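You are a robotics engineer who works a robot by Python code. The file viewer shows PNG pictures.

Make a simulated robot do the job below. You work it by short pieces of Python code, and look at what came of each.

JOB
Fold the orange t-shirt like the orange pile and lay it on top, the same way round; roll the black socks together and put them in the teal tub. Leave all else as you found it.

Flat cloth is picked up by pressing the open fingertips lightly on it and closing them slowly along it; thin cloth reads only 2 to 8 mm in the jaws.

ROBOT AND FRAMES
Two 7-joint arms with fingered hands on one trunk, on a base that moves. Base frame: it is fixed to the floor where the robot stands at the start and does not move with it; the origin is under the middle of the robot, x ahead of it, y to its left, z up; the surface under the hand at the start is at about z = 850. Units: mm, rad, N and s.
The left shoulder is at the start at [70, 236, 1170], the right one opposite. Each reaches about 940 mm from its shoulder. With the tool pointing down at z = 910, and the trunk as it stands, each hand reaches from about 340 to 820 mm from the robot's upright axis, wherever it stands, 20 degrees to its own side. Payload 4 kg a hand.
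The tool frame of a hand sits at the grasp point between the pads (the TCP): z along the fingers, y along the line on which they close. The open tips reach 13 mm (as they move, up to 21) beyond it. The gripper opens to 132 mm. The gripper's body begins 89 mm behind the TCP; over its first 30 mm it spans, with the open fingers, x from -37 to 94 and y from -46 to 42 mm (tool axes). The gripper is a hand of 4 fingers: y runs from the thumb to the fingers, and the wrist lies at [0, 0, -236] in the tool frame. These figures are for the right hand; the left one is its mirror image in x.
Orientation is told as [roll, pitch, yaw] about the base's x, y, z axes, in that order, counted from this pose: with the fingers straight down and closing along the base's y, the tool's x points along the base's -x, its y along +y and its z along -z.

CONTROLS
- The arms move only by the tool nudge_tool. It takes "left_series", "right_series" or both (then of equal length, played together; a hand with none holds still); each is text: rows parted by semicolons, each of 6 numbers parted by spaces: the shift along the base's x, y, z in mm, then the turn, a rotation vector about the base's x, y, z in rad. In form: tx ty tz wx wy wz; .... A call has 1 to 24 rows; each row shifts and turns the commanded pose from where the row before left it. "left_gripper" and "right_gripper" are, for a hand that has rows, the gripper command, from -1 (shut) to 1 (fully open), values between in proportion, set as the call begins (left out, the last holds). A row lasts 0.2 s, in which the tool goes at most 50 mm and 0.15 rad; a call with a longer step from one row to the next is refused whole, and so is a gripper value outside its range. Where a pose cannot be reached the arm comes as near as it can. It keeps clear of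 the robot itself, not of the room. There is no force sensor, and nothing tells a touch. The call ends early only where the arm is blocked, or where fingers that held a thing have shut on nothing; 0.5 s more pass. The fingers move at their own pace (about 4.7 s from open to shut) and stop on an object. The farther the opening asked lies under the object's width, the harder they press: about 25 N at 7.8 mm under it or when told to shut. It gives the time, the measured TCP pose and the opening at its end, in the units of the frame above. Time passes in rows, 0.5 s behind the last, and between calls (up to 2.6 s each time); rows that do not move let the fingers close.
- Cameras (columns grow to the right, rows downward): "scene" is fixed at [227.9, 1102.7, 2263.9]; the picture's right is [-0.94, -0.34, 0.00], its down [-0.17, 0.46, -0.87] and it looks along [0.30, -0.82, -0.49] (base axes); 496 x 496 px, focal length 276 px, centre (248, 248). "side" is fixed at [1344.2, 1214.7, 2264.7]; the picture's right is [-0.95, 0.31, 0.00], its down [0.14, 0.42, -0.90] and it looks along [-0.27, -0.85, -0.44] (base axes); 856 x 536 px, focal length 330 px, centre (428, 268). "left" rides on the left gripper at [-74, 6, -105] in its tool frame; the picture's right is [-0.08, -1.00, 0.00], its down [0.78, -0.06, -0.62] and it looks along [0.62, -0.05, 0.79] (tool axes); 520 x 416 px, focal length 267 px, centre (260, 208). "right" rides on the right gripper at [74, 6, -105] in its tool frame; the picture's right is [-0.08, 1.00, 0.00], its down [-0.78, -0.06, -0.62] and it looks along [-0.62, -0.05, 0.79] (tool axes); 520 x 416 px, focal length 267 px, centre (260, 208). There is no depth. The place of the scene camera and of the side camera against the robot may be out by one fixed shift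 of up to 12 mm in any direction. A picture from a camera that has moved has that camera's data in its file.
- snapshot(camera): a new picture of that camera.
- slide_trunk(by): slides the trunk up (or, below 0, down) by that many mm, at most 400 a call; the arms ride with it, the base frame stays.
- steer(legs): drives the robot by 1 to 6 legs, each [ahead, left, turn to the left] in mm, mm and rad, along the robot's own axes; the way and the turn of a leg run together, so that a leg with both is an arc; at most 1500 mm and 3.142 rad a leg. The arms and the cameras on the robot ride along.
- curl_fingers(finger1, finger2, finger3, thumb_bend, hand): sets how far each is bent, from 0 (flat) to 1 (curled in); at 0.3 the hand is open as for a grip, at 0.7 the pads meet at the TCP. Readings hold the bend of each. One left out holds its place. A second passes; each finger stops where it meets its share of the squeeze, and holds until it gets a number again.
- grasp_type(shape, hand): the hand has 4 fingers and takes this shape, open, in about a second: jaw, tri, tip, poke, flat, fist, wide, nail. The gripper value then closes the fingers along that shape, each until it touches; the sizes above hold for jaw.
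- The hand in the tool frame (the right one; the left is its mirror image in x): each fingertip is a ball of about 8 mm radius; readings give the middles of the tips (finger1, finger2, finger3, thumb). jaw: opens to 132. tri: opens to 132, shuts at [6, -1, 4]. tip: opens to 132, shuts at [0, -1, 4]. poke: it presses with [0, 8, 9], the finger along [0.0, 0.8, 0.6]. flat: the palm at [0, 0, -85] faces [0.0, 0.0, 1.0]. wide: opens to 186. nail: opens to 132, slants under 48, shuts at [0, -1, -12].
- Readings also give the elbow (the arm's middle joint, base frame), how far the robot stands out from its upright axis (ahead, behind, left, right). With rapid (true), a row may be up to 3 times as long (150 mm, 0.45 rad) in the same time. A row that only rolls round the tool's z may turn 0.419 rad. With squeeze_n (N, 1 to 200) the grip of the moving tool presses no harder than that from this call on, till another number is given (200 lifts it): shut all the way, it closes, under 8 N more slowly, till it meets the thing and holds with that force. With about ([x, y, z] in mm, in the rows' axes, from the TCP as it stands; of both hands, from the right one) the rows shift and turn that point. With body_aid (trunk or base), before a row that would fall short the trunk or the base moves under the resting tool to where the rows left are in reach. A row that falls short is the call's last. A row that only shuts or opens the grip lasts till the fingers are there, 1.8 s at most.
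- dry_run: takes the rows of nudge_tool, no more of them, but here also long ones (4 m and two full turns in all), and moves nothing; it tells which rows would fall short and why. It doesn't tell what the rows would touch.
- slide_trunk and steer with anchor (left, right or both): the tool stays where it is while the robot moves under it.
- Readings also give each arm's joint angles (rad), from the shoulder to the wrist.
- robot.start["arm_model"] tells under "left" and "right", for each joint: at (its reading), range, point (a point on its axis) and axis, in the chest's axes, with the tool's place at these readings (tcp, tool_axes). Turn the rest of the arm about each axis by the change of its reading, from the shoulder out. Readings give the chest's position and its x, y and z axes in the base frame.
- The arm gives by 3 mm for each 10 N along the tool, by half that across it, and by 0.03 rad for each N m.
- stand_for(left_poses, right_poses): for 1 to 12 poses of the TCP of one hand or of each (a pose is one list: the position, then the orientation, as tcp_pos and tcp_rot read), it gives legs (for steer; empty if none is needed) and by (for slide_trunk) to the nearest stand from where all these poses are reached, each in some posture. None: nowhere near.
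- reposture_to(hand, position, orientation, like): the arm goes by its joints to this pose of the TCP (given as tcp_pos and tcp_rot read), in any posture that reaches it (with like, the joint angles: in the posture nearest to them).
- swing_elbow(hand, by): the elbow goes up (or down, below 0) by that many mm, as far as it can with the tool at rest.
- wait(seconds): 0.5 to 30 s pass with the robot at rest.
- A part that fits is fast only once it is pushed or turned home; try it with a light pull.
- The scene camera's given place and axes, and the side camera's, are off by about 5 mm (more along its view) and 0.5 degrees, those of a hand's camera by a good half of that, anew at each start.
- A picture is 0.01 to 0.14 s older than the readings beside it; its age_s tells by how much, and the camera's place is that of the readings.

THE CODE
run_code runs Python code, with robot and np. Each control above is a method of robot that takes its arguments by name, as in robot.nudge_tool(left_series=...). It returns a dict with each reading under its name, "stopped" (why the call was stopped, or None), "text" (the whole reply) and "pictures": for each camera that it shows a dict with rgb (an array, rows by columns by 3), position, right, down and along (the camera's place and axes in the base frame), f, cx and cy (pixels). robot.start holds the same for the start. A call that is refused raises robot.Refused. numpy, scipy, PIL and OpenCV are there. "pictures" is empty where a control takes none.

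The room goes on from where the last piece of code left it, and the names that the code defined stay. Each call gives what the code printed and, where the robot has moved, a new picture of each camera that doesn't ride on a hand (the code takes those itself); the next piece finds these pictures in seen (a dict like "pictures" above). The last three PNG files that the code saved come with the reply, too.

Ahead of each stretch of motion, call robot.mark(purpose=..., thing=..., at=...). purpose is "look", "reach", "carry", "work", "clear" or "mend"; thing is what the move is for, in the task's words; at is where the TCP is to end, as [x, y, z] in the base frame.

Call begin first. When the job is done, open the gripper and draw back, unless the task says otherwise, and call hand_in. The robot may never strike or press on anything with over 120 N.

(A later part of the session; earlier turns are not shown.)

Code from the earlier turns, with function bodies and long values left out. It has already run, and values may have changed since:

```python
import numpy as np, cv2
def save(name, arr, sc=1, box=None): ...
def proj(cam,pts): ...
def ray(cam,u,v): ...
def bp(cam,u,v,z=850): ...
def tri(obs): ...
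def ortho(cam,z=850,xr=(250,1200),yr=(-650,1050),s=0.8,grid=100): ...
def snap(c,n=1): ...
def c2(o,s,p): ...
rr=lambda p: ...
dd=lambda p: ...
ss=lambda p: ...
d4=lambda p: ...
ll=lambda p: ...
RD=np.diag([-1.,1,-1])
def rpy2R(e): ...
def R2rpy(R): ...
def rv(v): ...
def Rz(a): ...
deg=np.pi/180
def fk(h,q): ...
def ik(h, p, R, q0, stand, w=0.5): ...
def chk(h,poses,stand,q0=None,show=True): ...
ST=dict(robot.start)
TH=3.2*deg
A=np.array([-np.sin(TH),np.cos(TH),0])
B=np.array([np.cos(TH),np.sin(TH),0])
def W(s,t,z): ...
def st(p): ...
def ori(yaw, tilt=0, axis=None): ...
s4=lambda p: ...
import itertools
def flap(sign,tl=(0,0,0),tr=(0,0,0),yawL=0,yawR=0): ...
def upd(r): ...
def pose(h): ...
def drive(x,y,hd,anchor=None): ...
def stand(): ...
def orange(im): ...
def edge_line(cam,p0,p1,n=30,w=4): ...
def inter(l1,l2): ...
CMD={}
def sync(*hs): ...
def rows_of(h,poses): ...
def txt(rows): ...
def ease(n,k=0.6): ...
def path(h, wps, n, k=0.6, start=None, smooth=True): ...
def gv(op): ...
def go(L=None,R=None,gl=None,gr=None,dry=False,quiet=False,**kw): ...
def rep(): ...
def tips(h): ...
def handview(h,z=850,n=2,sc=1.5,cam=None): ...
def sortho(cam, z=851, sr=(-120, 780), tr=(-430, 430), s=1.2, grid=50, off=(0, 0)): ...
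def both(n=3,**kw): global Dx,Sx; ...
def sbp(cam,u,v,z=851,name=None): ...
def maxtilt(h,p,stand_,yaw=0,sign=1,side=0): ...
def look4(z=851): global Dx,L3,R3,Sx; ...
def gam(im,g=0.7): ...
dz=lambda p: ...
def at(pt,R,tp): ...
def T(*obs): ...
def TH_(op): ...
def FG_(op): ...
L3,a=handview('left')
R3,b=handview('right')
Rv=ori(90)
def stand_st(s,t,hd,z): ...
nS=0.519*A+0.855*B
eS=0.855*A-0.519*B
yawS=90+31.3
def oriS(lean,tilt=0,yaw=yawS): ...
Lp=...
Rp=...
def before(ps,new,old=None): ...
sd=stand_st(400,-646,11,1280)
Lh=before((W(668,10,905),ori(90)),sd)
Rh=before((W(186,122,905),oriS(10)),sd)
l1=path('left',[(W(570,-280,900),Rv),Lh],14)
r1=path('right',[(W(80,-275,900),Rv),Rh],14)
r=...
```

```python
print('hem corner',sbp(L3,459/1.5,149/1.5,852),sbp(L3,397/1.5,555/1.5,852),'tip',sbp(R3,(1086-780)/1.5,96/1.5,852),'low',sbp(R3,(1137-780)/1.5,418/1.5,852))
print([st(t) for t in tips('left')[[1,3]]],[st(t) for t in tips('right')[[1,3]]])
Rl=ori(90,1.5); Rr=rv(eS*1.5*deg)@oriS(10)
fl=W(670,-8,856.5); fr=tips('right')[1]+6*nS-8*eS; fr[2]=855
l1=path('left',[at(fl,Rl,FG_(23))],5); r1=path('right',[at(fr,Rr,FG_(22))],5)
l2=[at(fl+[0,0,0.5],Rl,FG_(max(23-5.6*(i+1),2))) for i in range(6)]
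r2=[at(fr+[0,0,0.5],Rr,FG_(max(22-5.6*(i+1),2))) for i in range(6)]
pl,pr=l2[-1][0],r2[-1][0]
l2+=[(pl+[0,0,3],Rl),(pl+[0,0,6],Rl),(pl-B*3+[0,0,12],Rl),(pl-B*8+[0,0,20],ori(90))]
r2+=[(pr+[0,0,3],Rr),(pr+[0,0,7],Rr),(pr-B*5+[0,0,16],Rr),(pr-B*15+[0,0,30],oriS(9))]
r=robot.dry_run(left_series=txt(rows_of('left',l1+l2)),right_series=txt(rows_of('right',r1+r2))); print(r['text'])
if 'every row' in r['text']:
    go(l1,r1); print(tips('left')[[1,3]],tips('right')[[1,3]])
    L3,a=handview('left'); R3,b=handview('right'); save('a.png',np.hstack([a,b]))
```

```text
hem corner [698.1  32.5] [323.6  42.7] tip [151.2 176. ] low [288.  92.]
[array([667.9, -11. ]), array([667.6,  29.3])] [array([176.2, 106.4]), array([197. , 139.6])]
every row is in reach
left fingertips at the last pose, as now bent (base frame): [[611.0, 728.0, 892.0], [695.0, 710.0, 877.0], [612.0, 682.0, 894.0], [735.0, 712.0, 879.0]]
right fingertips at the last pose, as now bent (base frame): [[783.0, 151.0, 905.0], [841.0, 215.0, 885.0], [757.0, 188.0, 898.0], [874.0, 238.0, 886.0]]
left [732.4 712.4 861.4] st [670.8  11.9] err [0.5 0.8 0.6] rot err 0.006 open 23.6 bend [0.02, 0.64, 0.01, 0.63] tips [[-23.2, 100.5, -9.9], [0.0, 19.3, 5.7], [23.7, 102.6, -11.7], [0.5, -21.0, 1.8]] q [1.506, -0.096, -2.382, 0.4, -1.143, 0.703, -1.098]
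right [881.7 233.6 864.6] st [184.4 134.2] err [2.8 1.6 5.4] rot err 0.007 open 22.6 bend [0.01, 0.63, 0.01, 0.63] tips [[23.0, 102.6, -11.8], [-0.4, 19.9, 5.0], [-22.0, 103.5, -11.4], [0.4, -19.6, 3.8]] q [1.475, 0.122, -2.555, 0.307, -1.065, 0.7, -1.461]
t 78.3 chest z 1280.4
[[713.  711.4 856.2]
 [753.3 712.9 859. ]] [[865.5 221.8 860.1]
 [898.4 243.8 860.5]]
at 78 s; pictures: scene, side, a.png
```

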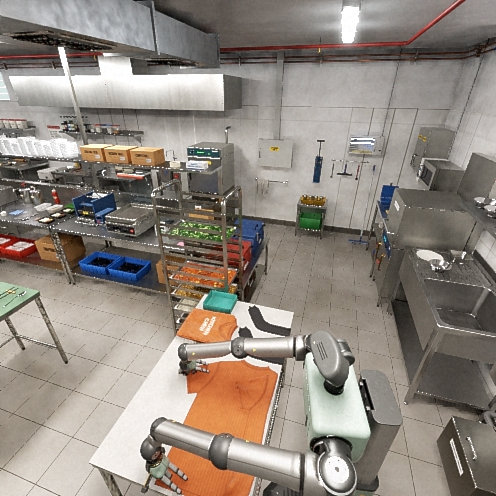

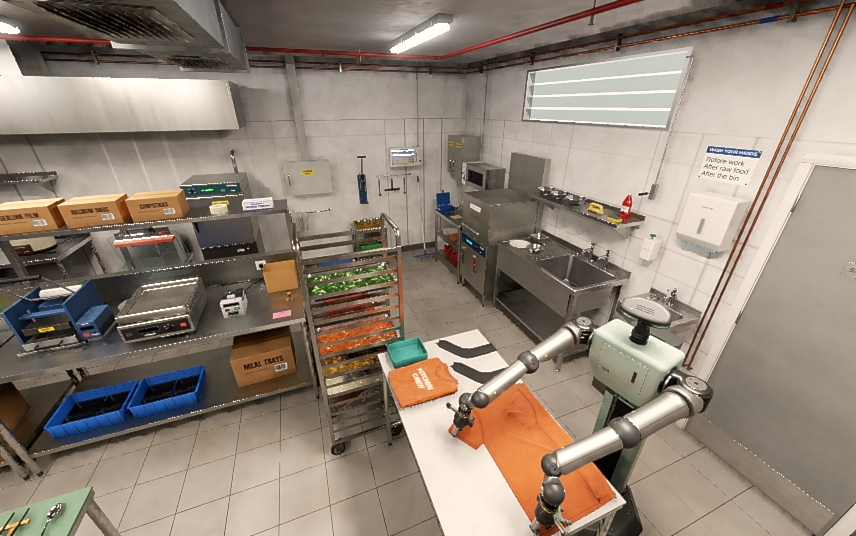

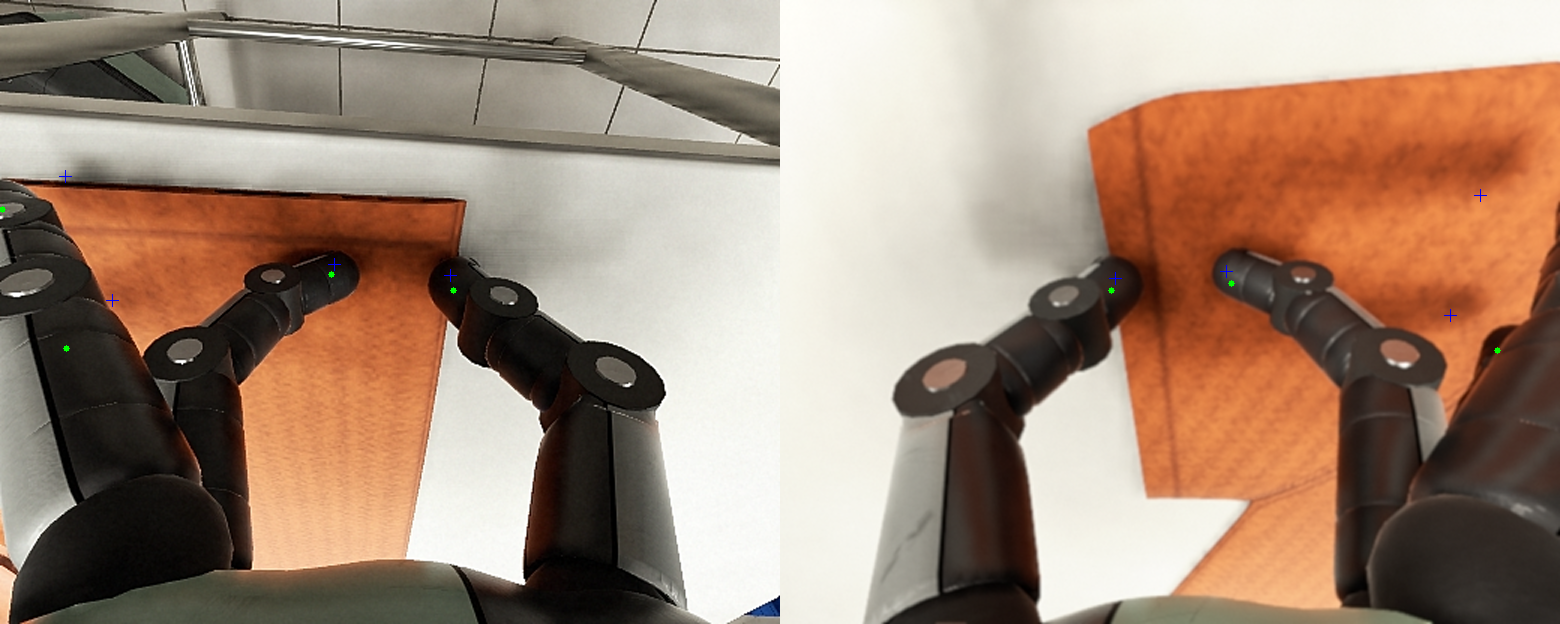

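```python
robot.mark(purpose='work',thing='orange t-shirt (fold the far side in)',at=[float(v) for v in W(180,-250,885)])
fl=fl-[0,0,3.2]; fr=fr+[0,0,1.2]
go([at(fl,Rl,FG_(23))],[at(fr,Rr,FG_(22))])
l2=[at(fl,Rl,FG_(max(23-5.6*(i+1),2))) for i in range(6)]
r2=[at(fr,Rr,FG_(max(22-5.6*(i+1),2))) for i in range(6)]
pl,pr=l2[-1][0],r2[-1][0]
l2+=[(pl+[0,0,4],Rl),(pl+[0,0,8],Rl),(pl-B*3+[0,0,14],Rl),(pl-B*8+[0,0,22],ori(90))]
r2+=[(pr+[0,0,4],Rr),(pr+[0,0,8],Rr),(pr-B*5+[0,0,16],Rr),(pr-B*15+[0,0,30],oriS(9))]
go(l2,r2,0,0)
L3,a=handview('left'); R3,b=handview('right'); save('a.png',np.hstack([a,b]))
```

```text
left [732.3 712.4 861. ] st [670.8  11.8] err [0.4 0.8 3.4] rot err 0.004 open 24.1 bend [0.02, 0.64, 0.01, 0.63] tips [[-23.2, 100.5, -9.9], [0.0, 19.3, 5.7], [23.7, 102.6, -11.7], [0.5, -21.0, 1.8]] q [1.504, -0.099, -2.395, 0.396, -1.136, 0.714, -1.091]
right [880.9 233.  864.8] st [183.8 133.4] err [2.  1.  4.4] rot err 0.008 open 22.8 bend [0.01, 0.63, 0.01, 0.63] tips [[23.0, 102.6, -11.8], [-0.5, 19.5, 5.6], [-22.0, 103.5, -11.4], [0.4, -19.5, 3.3]] q [1.477, 0.124, -2.548, 0.311, -1.07, 0.691, -1.466]
t 79.0 chest z 1280.6
left [713.1 710.7 879.4] st [670.2  -7.5] err [-0.3  0.1 -0.5] rot err 0.000 open 0.0 bend [0.12, 0.71, 0.11, 0.7] tips [[-23.2, 90.8, -3.5], [-0.5, 6.0, 5.2], [22.5, 93.3, -3.7], [-0.5, -8.3, 3.1]] q [1.576, 0.14, -2.012, 0.792, -1.244, 0.305, -1.061]
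right [856.2 227.4 890.1] st [179.6 108.4] err [ 0.5  1.9 -0.6] rot err 0.003 open 0.0 bend [0.24, 0.7, 0.27, 0.7] tips [[23.0, 80.3, 2.5], [-0.3, 6.7, 5.8], [-23.0, 76.4, 4.3], [0.5, -10.8, 4.7]] q [1.616, 0.4, -2.126, 0.778, -1.215, 0.244, -1.485]
t 82.4 chest z 1280.2
at 82 s; pictures: scene, side, a.png
```

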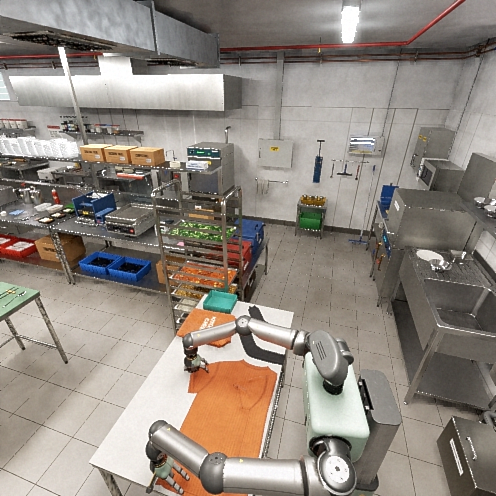

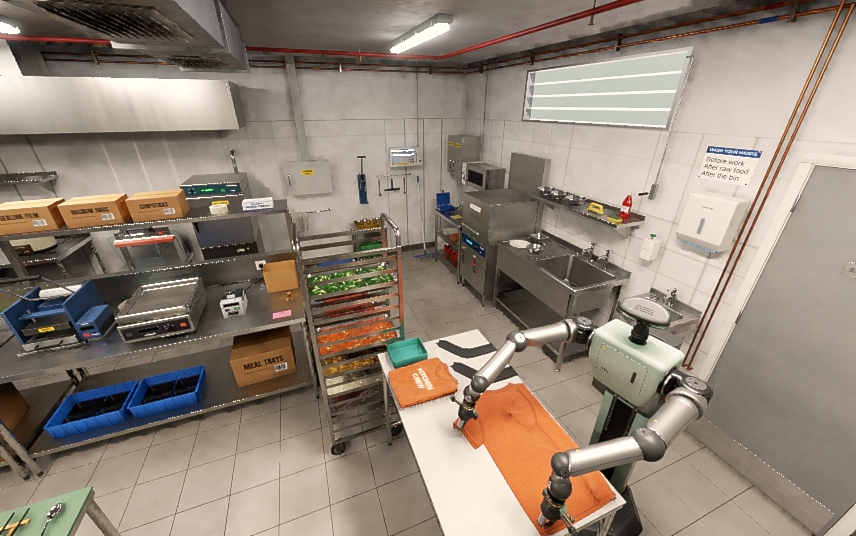

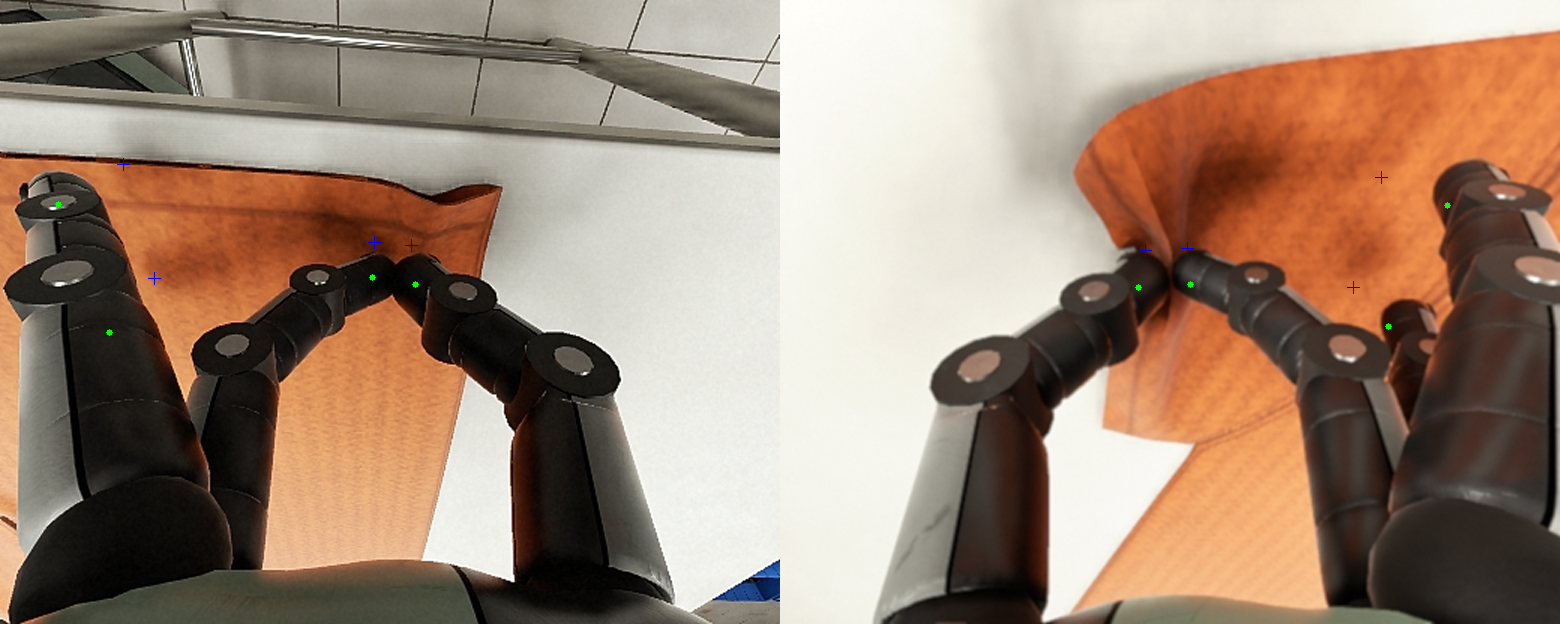

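```python
robot.mark(purpose='mend',thing='orange t-shirt (pinch the far edges again)',at=[float(v) for v in W(180,125,862)])
def roll(h,ang,n):
    p,R=CMD[h]; return [(p,R@Rz(ang*u)) for u in np.arange(1,n+1)/n]
l1=roll('left',-np.pi,8); r1=roll('right',np.pi,8)
print(R2rpy(l1[3][1]),R2rpy(r1[3][1]))
r=robot.dry_run(left_series=txt(rows_of('left',l1)),right_series=txt(rows_of('right',r1))); print(r['text'])
if 'every row' in r['text']:
    go(l1,r1,30,30)
    L3,a=handview('left'); R3,b=handview('right'); save('a.png',np.hstack([a,b]))
```

```text
[ 0.   0.  -3.1] [-0.2  0.   0.6]
every row is in reach
left fingertips at the last pose, as now bent (base frame): [[806.0, 693.0, 883.0], [720.0, 711.0, 875.0], [805.0, 739.0, 884.0], [706.0, 711.0, 877.0]]
right fingertips at the last pose, as now bent (base frame): [[909.0, 290.0, 884.0], [862.0, 230.0, 885.0], [933.0, 251.0, 890.0], [847.0, 220.0, 887.0]]
left [713.5 710.7 879.3] st [670.1  -7.1] err [ 0.1  0.1 -0.6] rot err 0.003 open 28.7 bend [0.02, 0.61, 0.01, 0.61] tips [[-23.8, 101.5, -10.2], [-0.5, 23.1, 5.7], [22.6, 101.8, -11.8], [0.0, -24.8, 4.1]] q [1.529, 0.134, -1.906, 0.728, -1.304, 0.222, 2.009]
right [856.3 226.6 890.5] st [178.8 108.5] err [ 0.6  1.1 -0.2] rot err 0.003 open 30.8 bend [0.01, 0.61, 0.0, 0.61] tips [[23.4, 103.3, -12.1], [-0.5, 23.3, 4.6], [-23.2, 103.1, -11.8], [0.2, -25.4, 3.8]] q [1.55, 0.407, -1.948, 0.698, -1.295, 0.12, 1.553]
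t 85.1 chest z 1284.6
at 85 s; pictures: scene, side, a.png
```

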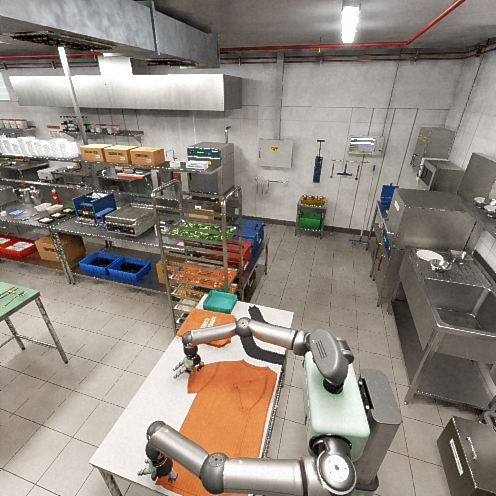

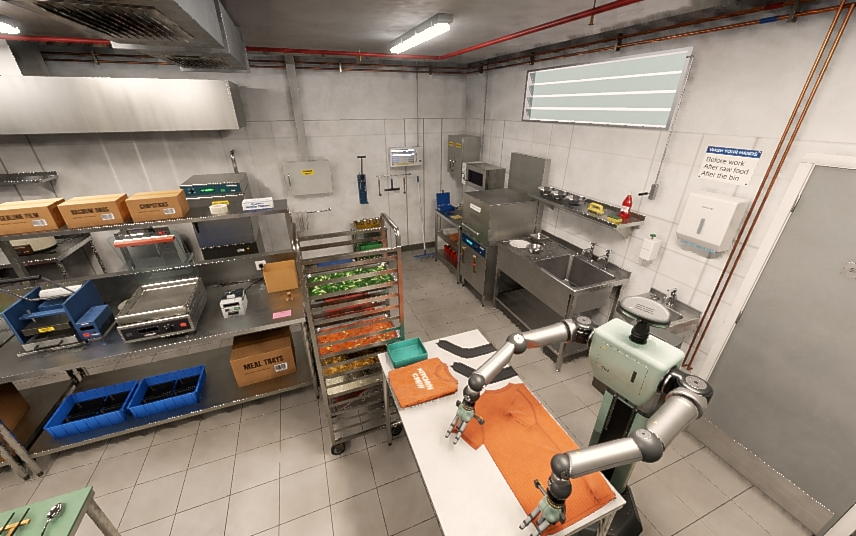

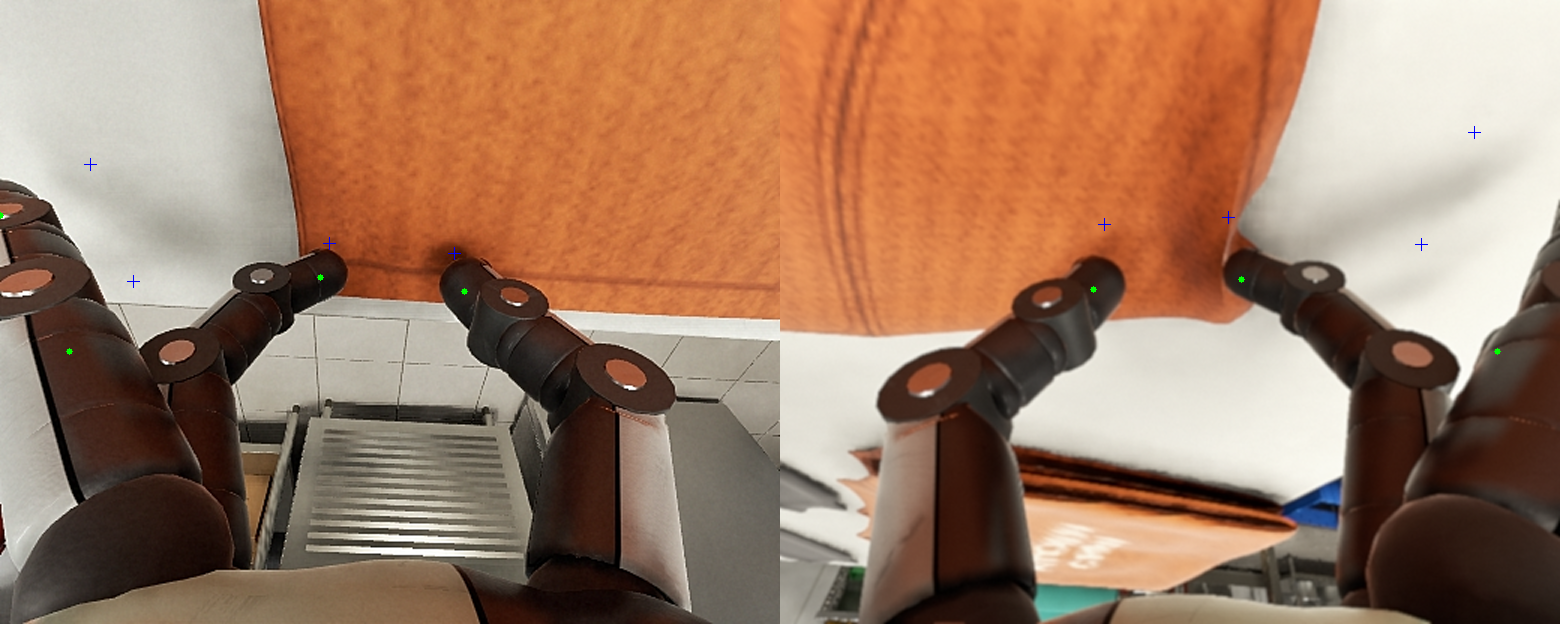

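```python
def oriS2(lean,tilt=0): return oriS(lean,tilt,yawS-180)
Rl=ori(-90,-1); Rr=rv(eS*-1*deg)@oriS2(9)
print(Rr[:,2]@nS)
tl_=W(672,-21,853.8); tr_=tips('right')[3]+12*nS+3*eS; tr_[2]=857
l1=path('left',[at(tl_+[0,0,10],Rl,TH_(30)),at(tl_,Rl,TH_(30))],4); r1=path('right',[at(tr_+[0,0,14],Rr,TH_(30)),at(tr_,Rr,TH_(30))],4)
go(l1,r1)
print(tips('left')[[1,3]],tips('right')[[1,3]])
L3,a=handview('left'); R3,b=handview('right'); save('a.png',np.hstack([a,b]))
```

```text
0.017244108904939933
left [724.2 713.2 862.8] st [672.    3.7] err [0.3 0.1 4.6] rot err 0.006 open 29.1 bend [0.02, 0.61, 0.01, 0.61] tips [[-23.8, 101.5, -10.2], [-0.5, 23.1, 5.7], [22.6, 101.8, -11.8], [-0.6, -25.4, 3.3]] q [1.489, 0.056, -1.958, 0.565, -1.267, 0.271, 1.946]
right [863.8 236.4 863.3] st [188.2 116.5] err [0.2 0.9 1.9] rot err 0.006 open 30.9 bend [0.01, 0.61, 0.0, 0.61] tips [[23.4, 103.3, -12.1], [-0.5, 23.3, 4.6], [-23.2, 103.1, -11.8], [-0.7, -23.5, 3.6]] q [1.484, 0.312, -1.981, 0.527, -1.239, 0.169, 1.508]
t 86.2 chest z 1285.0
[[747.4 714.  857.4]
 [698.9 711.3 859.1]] [[883.7 248.7 859.1]
 [845.2 222.1 859.6]]
at 86 s; pictures: scene, side, a.png
```

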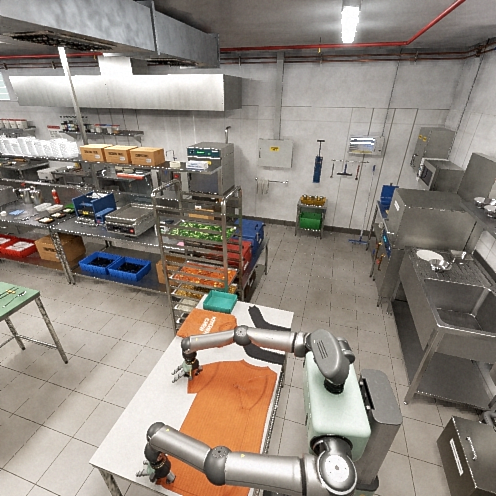

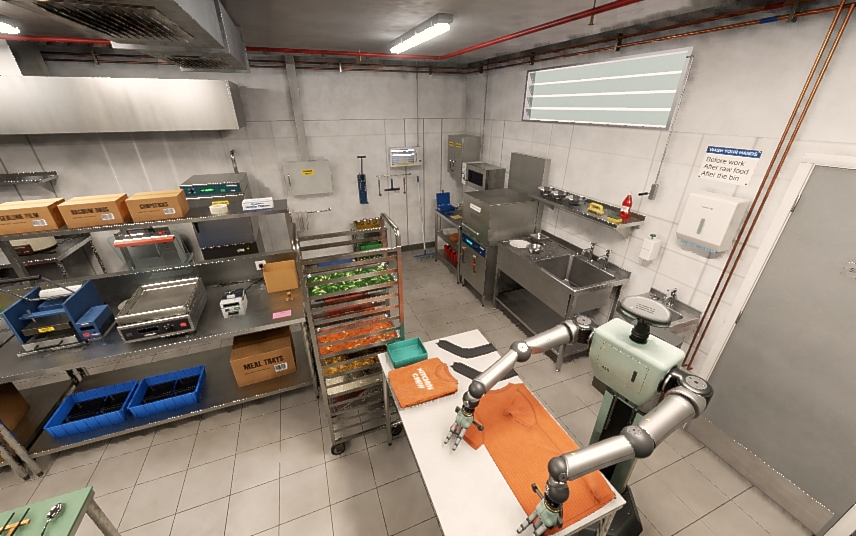

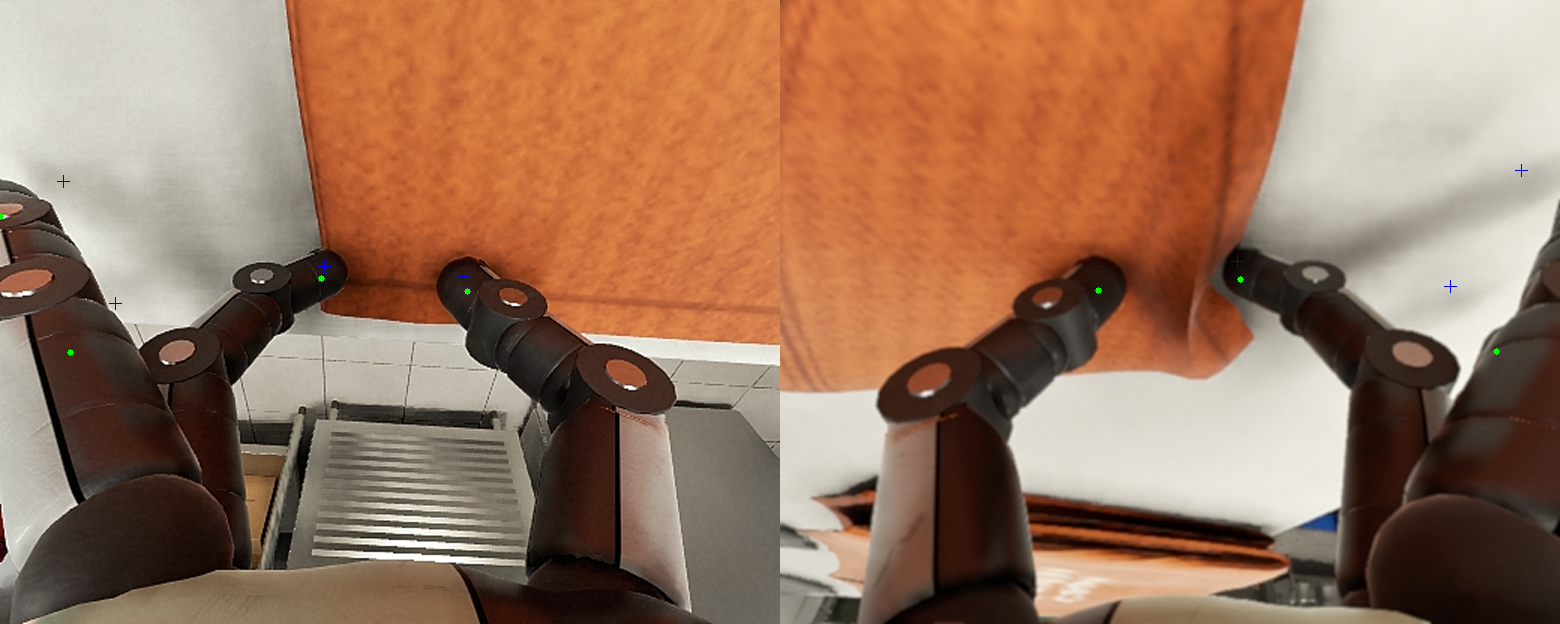

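```python
tr_=tr_-[0,0,1.5]
l2=[at(tl_,Rl,TH_(max(30-5.6*(i+1),2))) for i in range(8)]
r2=[at(tr_,Rr,TH_(max(30-5.6*(i+1),2))) for i in range(8)]
go(l2,r2,0,0)
L3,a=handview('left'); R3,b=handview('right'); save('a.png',np.hstack([a,b]))
```

```text
left [709.9 712.2 862.6] st [671.8 -10.6] err [-0.  -0.2  4.6] rot err 0.003 open 1.4 bend [0.13, 0.7, 0.13, 0.69] tips [[-23.2, 89.8, -2.4], [0.3, 8.3, 6.1], [23.3, 91.5, -2.5], [0.4, -9.9, 3.1]] q [1.496, 0.155, -1.888, 0.757, -1.271, 0.173, 2.018]
right [852.  228.6 863.7] st [181.1 104.3] err [-0.   1.1  4.1] rot err 0.008 open 0.0 bend [0.07, 0.69, 0.06, 0.7] tips [[23.1, 95.9, -6.8], [-0.4, 7.9, 7.5], [-23.0, 98.0, -8.1], [-0.4, -9.7, 3.9]] q [1.497, 0.407, -1.93, 0.696, -1.248, 0.091, 1.562]
t 88.2 chest z 1284.7
at 88 s; pictures: scene, side, a.png
```

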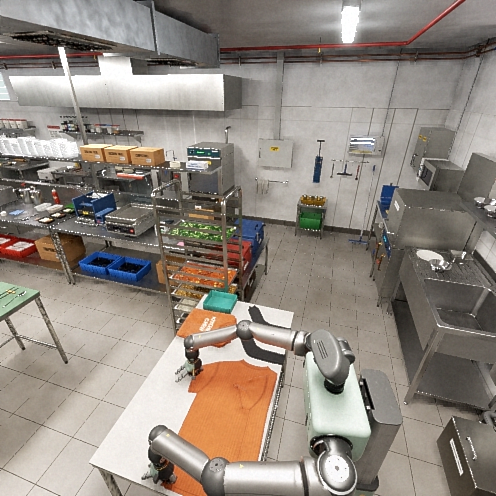

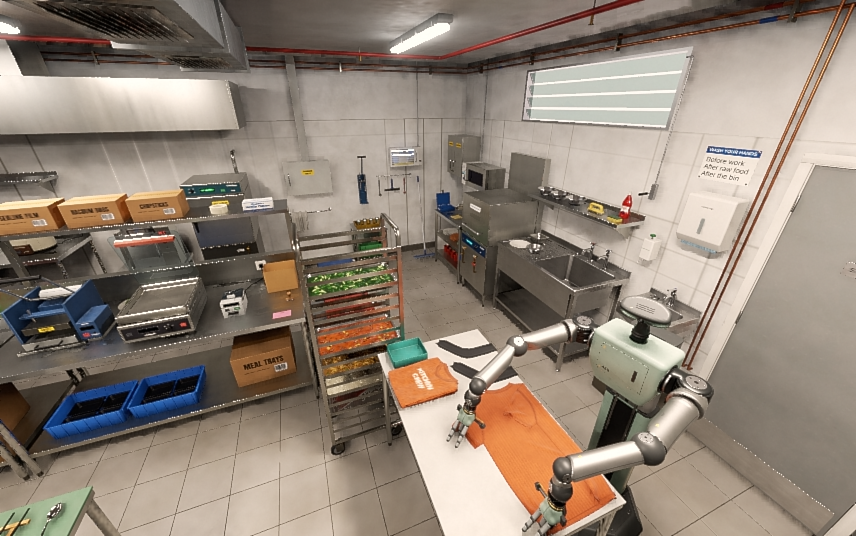

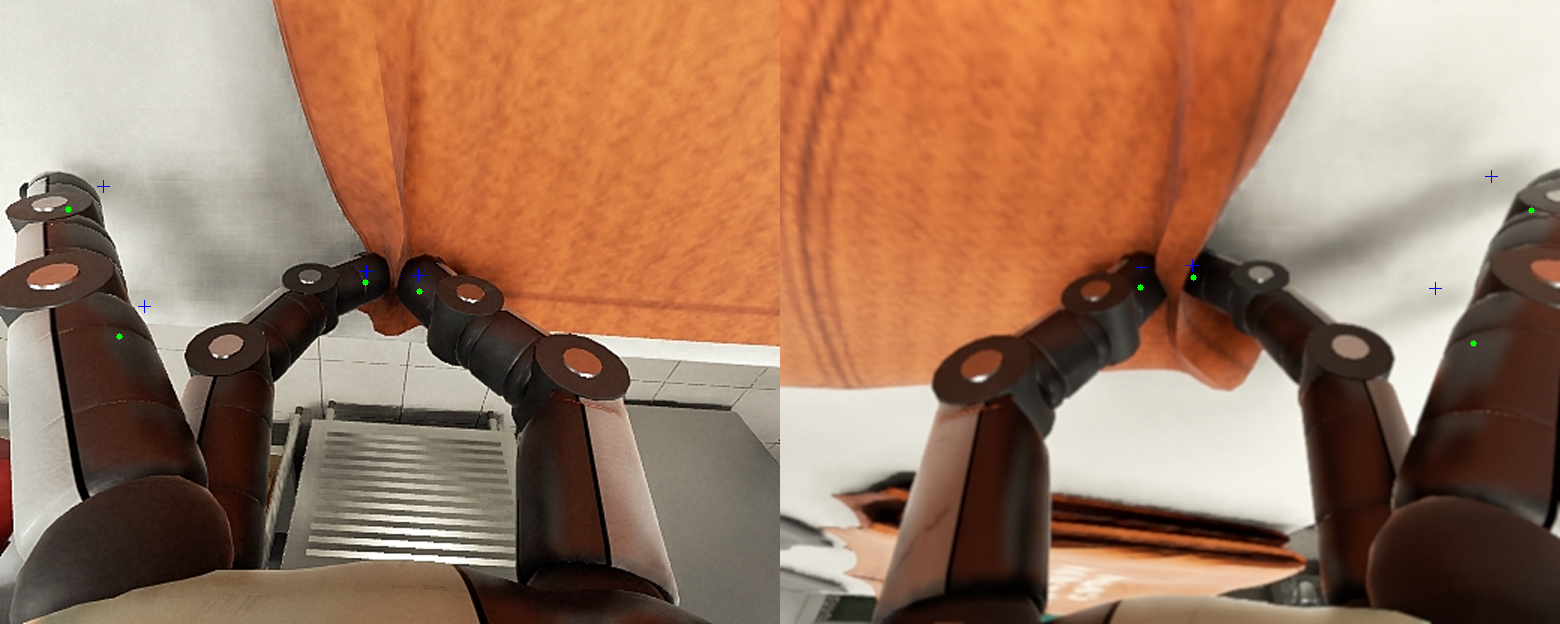

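```python
robot.mark(purpose='work',thing='orange t-shirt (fold the far side in)',at=[float(v) for v in W(180,-236,888)])
PL=(0,0,4); PR=(0,0,5)
def oy(yaw,tilt=0,side=0): return rv(A*tilt*deg)@rv(B*-side*deg)@Rz(TH+yaw*deg)@RD   # side>0: wrist toward +s
pl,pr=CMD['left'][0],CMD['right'][0]
l0=[(pl+[0,0,5],Rl),(pl+[0,0,10],Rl)]; r0=[(pr+[0,0,5],Rr),(pr+[0,0,11],Rr)]
la=l0+path('left',[at(W(672,-30,888),oy(-90,-5),PL),at(W(672,-58,906),oy(-90,-15),PL)],11,k=0.7,start=l0[-1])
ra=r0+path('right',[at(W(181,35,948),oy(-67,-5,10),PR),at(W(179,-62,1020),oy(-80,-10,12),PR)],11,k=0.7,start=r0[-1])
lb=path('left',[at(W(672,-88,897),oy(-90,-30),PL),at(W(672,-112,876),oy(-90,-42),PL)],11,k=0.5,start=la[-1])
rb=path('right',[at(W(180,-150,990),oy(-88,-14,8),PR),at(W(181,-212,935),oy(-93,-15,3),PR),at(W(182,-234,888),oy(-96,-16,0),PR)],11,k=0.5,start=ra[-1])
r=robot.dry_run(left_series=txt(rows_of('left',la+lb)),right_series=txt(rows_of('right',ra+rb))); print(r['text'])
go(la[:6],ra[:6])
L3,a=handview('left'); R3,b=handview('right'); save('a.png',np.hstack([a,b]))
```

```text
right hand would fall short: row 18, 19, 20, 21 (row 18: joint 5, 7 at its end (1 is at the shoulder); short by 12.0 mm and 0.017 rad; another posture of the arm reaches the last pose; with body_aid the robot looks for a place from which the rows are in reach)
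left fingertips at the last pose, as now bent (base frame): [[673.0, 688.0, 941.0], [616.0, 708.0, 880.0], [670.0, 734.0, 942.0], [601.0, 707.0, 870.0]]
right fingertips at the last pose, as now bent (base frame): [[604.0, 230.0, 927.0], [524.0, 211.0, 889.0], [604.0, 184.0, 927.0], [505.0, 212.0, 886.0]]
left [692.2 711.1 889.1] st [671.7 -28.3] err [ 0.1 -0.3 -1.2] rot err 0.003 open 0.7 bend [0.16, 0.7, 0.26, 0.69] tips [[-23.3, 86.9, 0.2], [0.3, 8.3, 6.1], [23.2, 78.1, 3.7], [0.4, -9.9, 3.1]] q [1.539, 0.335, -1.799, 1.108, -1.274, 0.031, 2.164]
right [807.3 227.3 927. ] st [182.3  59.6] err [-0.   0.8 -0.6] rot err 0.007 open 0.0 bend [0.24, 0.69, 0.18, 0.7] tips [[23.1, 79.7, 3.2], [-0.4, 7.9, 7.5], [-23.3, 84.0, 1.7], [-0.4, -9.7, 3.9]] q [1.721, 0.567, -2.047, 1.178, -1.304, 0.093, 1.934]
t 90.1 chest z 1284.5
at 90 s; pictures: scene, side, a.png
```

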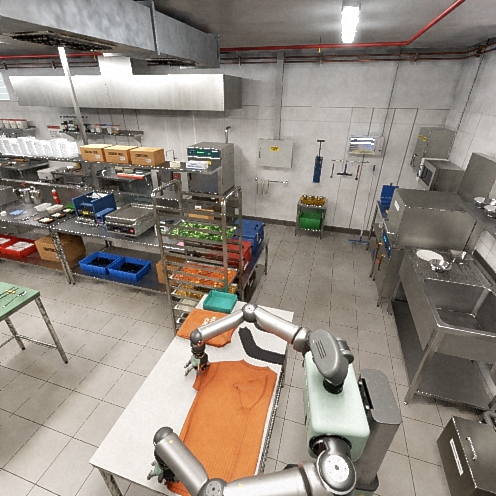

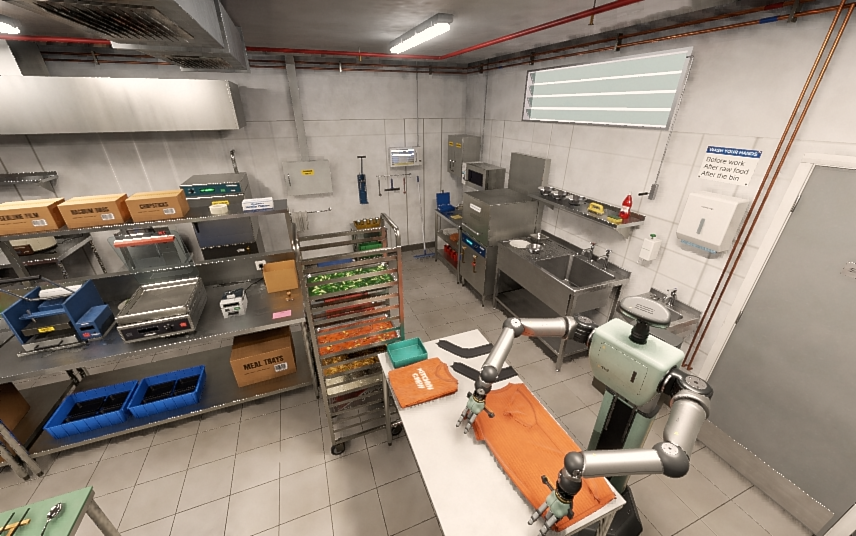

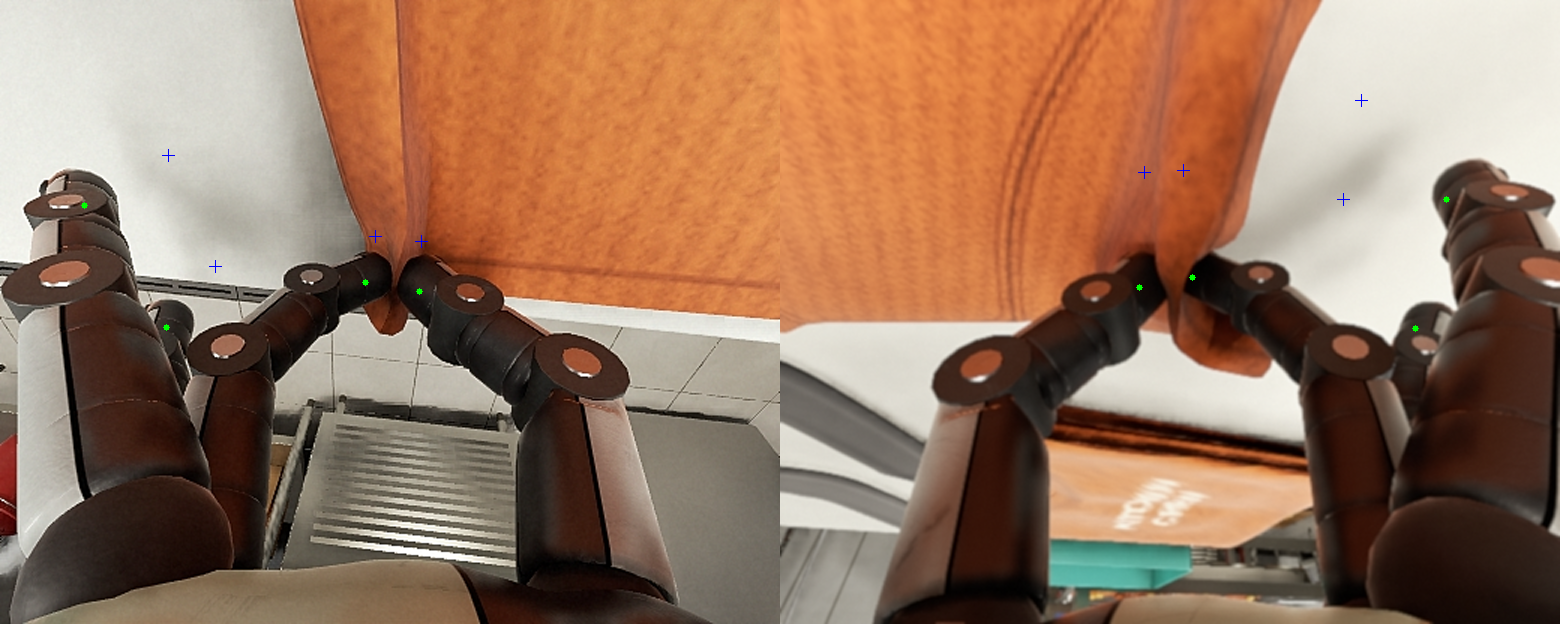

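```python
def dry(L=None,R=None,pr=True):
    a={}
    if L is not None: a['left_series']=txt(rows_of('left',L))
    if R is not None: a['right_series']=txt(rows_of('right',R))
    t=robot.dry_run(**a)['text']; ok='every row is in reach' in t
    if pr: print([x for x in t.split('\n') if 'fingertips' not in x])
    return ok
for y1,y2,y3,tl,sd_ in [(-74,-78,-84,-14,0),(-72,-74,-80,-12,-4),(-70,-70,-72,-10,-5)]:
    ra2=path('right',[at(W(181,35,948),oy(-66,-5,8),PR),at(W(179,-62,1020),oy(y1,-10,6),PR)],7,k=0.5)
    rb=path('right',[at(W(180,-150,990),oy(y2,tl,sd_),PR),at(W(181,-212,935),oy((y2+y3)/2,tl,sd_),PR),at(W(182,-234,888),oy(y3,tl,0),PR)],11,k=0.5,start=ra2[-1])
    ok=dry(la[6:]+lb,ra2+rb)
    if ok: break
if ok:
    go(la[6:],ra2); look4(853)
```

```text
['every row is in reach']
left [661.4 709.7 910.5] st [672.1 -59.2] err [-0.1  0.   0.6] rot err 0.005 open 0.5 bend [0.16, 0.7, 0.27, 0.69] tips [[-23.3, 86.9, 0.2], [0.3, 8.3, 6.1], [23.2, 78.1, 3.7], [0.4, -9.9, 3.1]] q [1.548, 0.557, -1.749, 1.545, -1.197, -0.199, 2.344]
right [ 684.3  218.5 1025.3] st [180.3 -63.7] err [-0.9  0.8  0.4] rot err 0.005 open 0.0 bend [0.26, 0.69, 0.18, 0.7] tips [[22.6, 78.0, 4.2], [-0.4, 7.9, 7.5], [-23.3, 84.0, 1.7], [-0.4, -9.7, 3.9]] q [2.152, 0.853, -2.201, 1.951, -1.309, 0.079, 2.506]
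t 92.9 chest z 1284.0
at 93 s; pictures: scene, side, a.png, b.png, c.png
```

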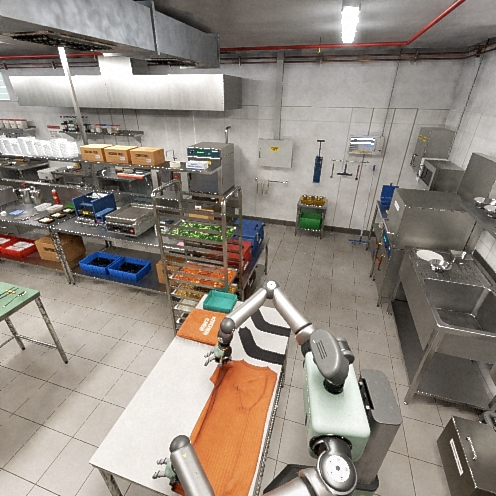

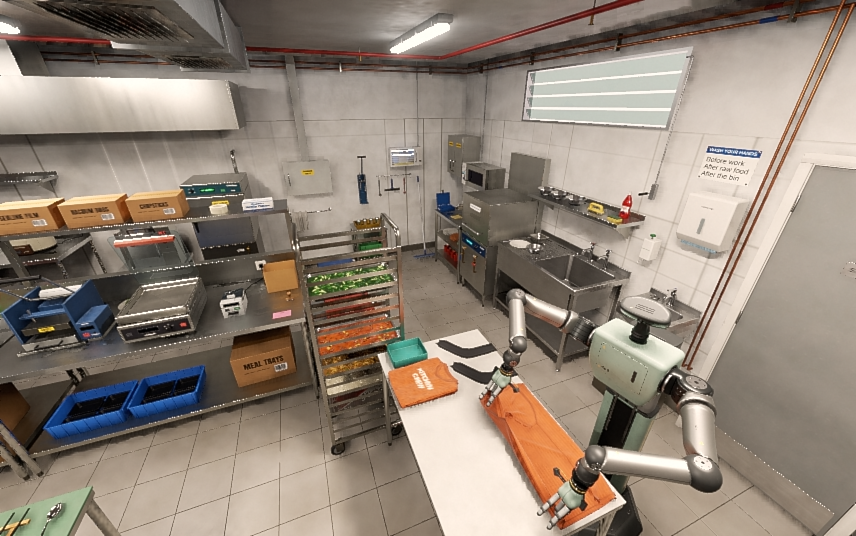

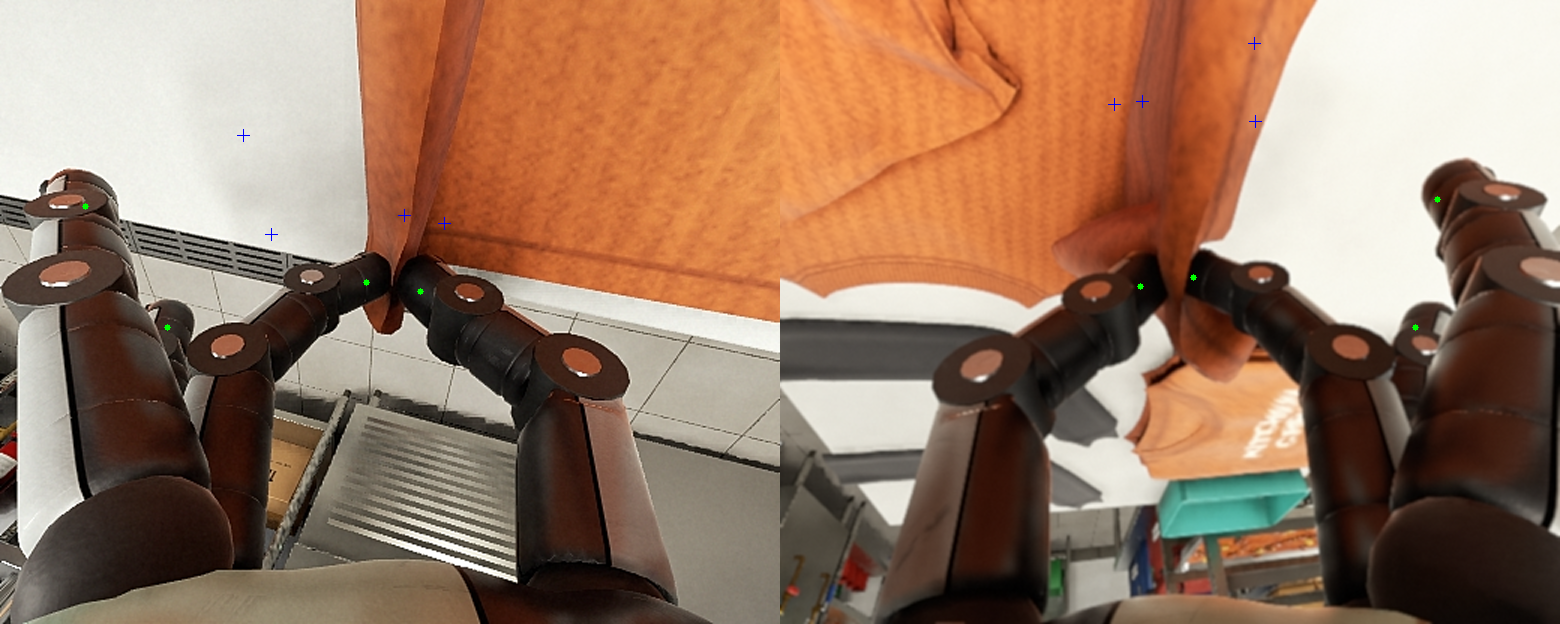

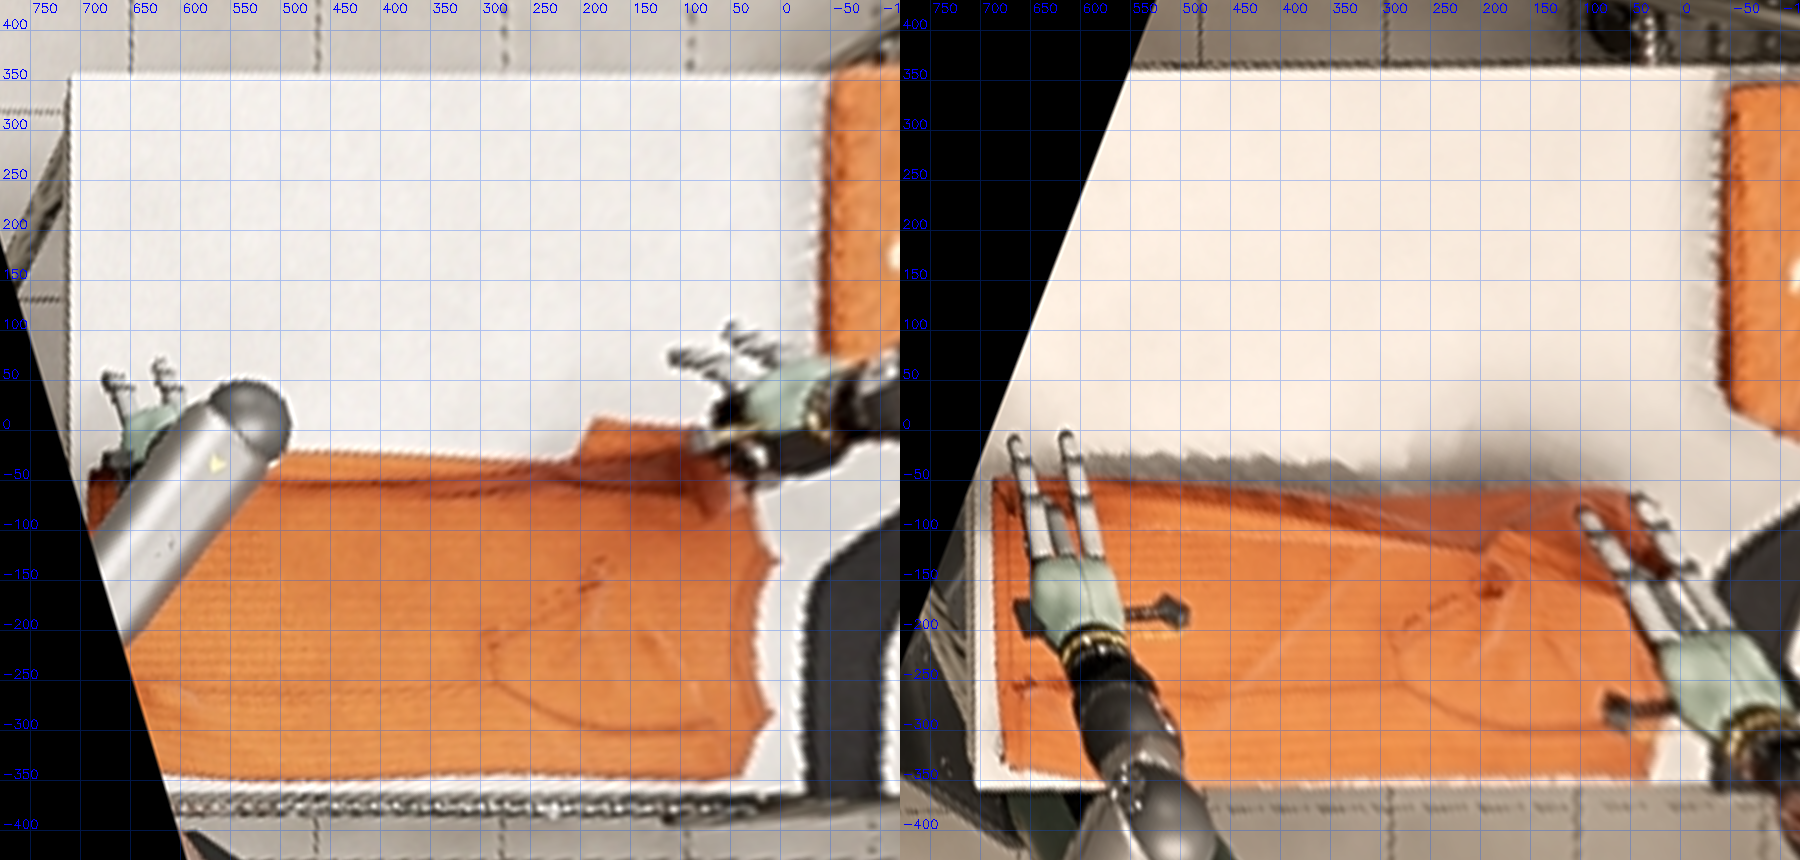

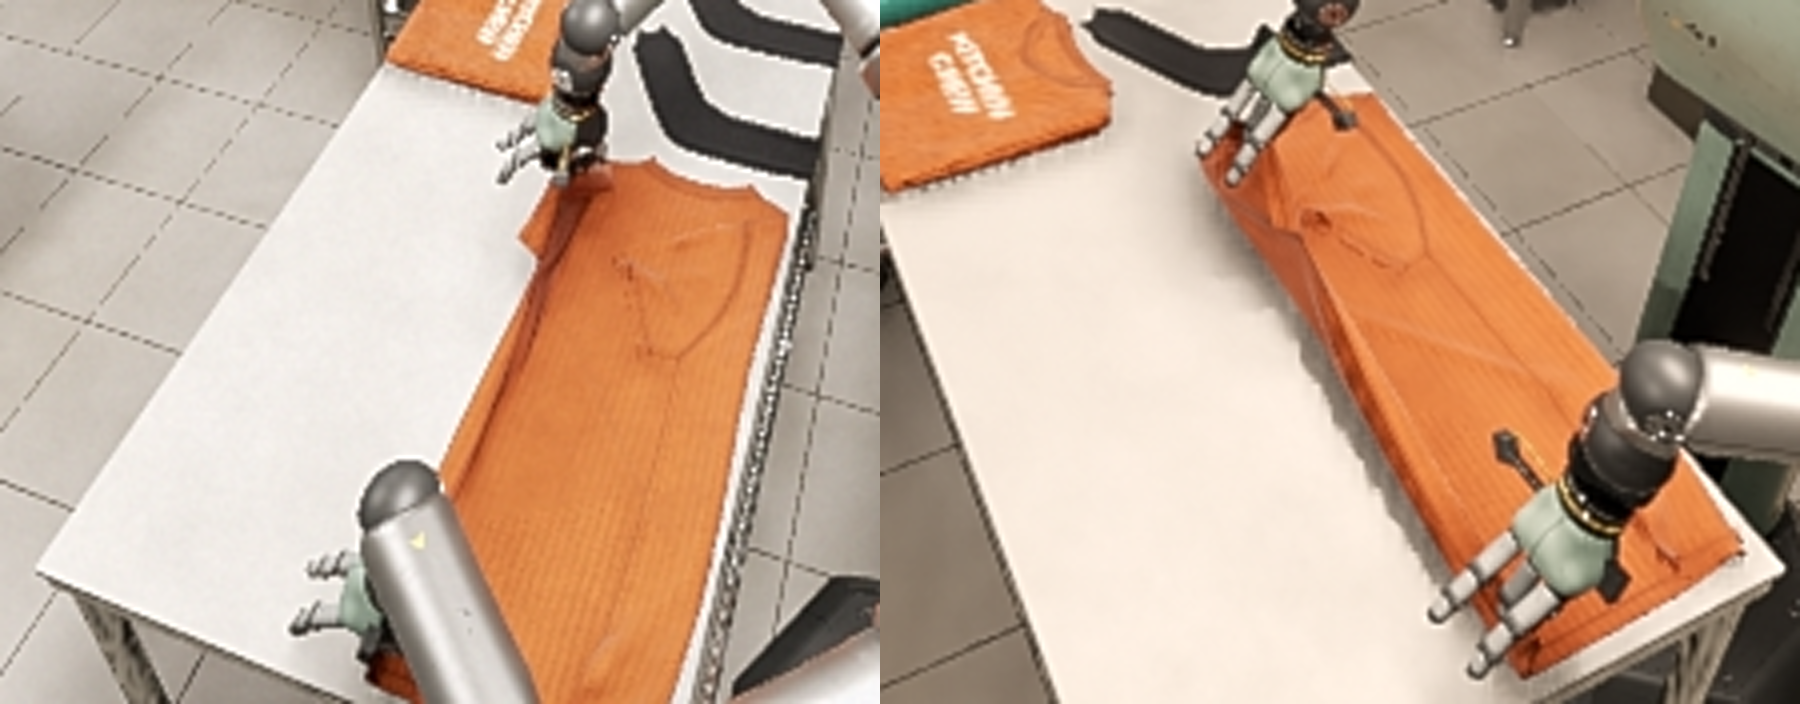

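```python
lb=path('left',[at(W(672,-90,899),oy(-90,-30),PL),at(W(672,-114,878),oy(-90,-42),PL)],11,k=0.5)
rb=path('right',[at(W(182,-150,997),oy(-78,-14,0),PR),at(W(183,-214,940),oy(-81,-14,0),PR),at(W(183,-236,888),oy(-84,-14,0),PR)],11,k=0.5)
if dry(lb,rb):
    go(lb,rb); look4(855)
```

```text
['every row is in reach']
left [603.5 707.  881.2] st [ 672.6 -117.1] err [-0.5  0.6  0.2] rot err 0.002 open 0.2 bend [0.16, 0.7, 0.27, 0.69] tips [[-23.3, 86.9, 0.2], [0.3, 8.3, 6.1], [23.2, 78.1, 3.7], [0.4, -9.9, 3.1]] q [1.365, 0.892, -1.899, 2.059, -0.534, -0.852, 2.11]
right [511.  212.2 893.4] st [ 183.7 -237.1] err [0.1 0.7 0.5] rot err 0.007 open 0.0 bend [0.26, 0.69, 0.18, 0.7] tips [[22.6, 78.0, 4.2], [-0.2, 7.7, 6.4], [-23.3, 84.0, 1.7], [-0.4, -9.7, 3.9]] q [1.777, 1.119, -2.206, 2.477, -1.182, -0.527, 2.923]
t 96.9 chest z 1285.2
at 97 s; pictures: scene, side, a.png, b.png, c.png
```

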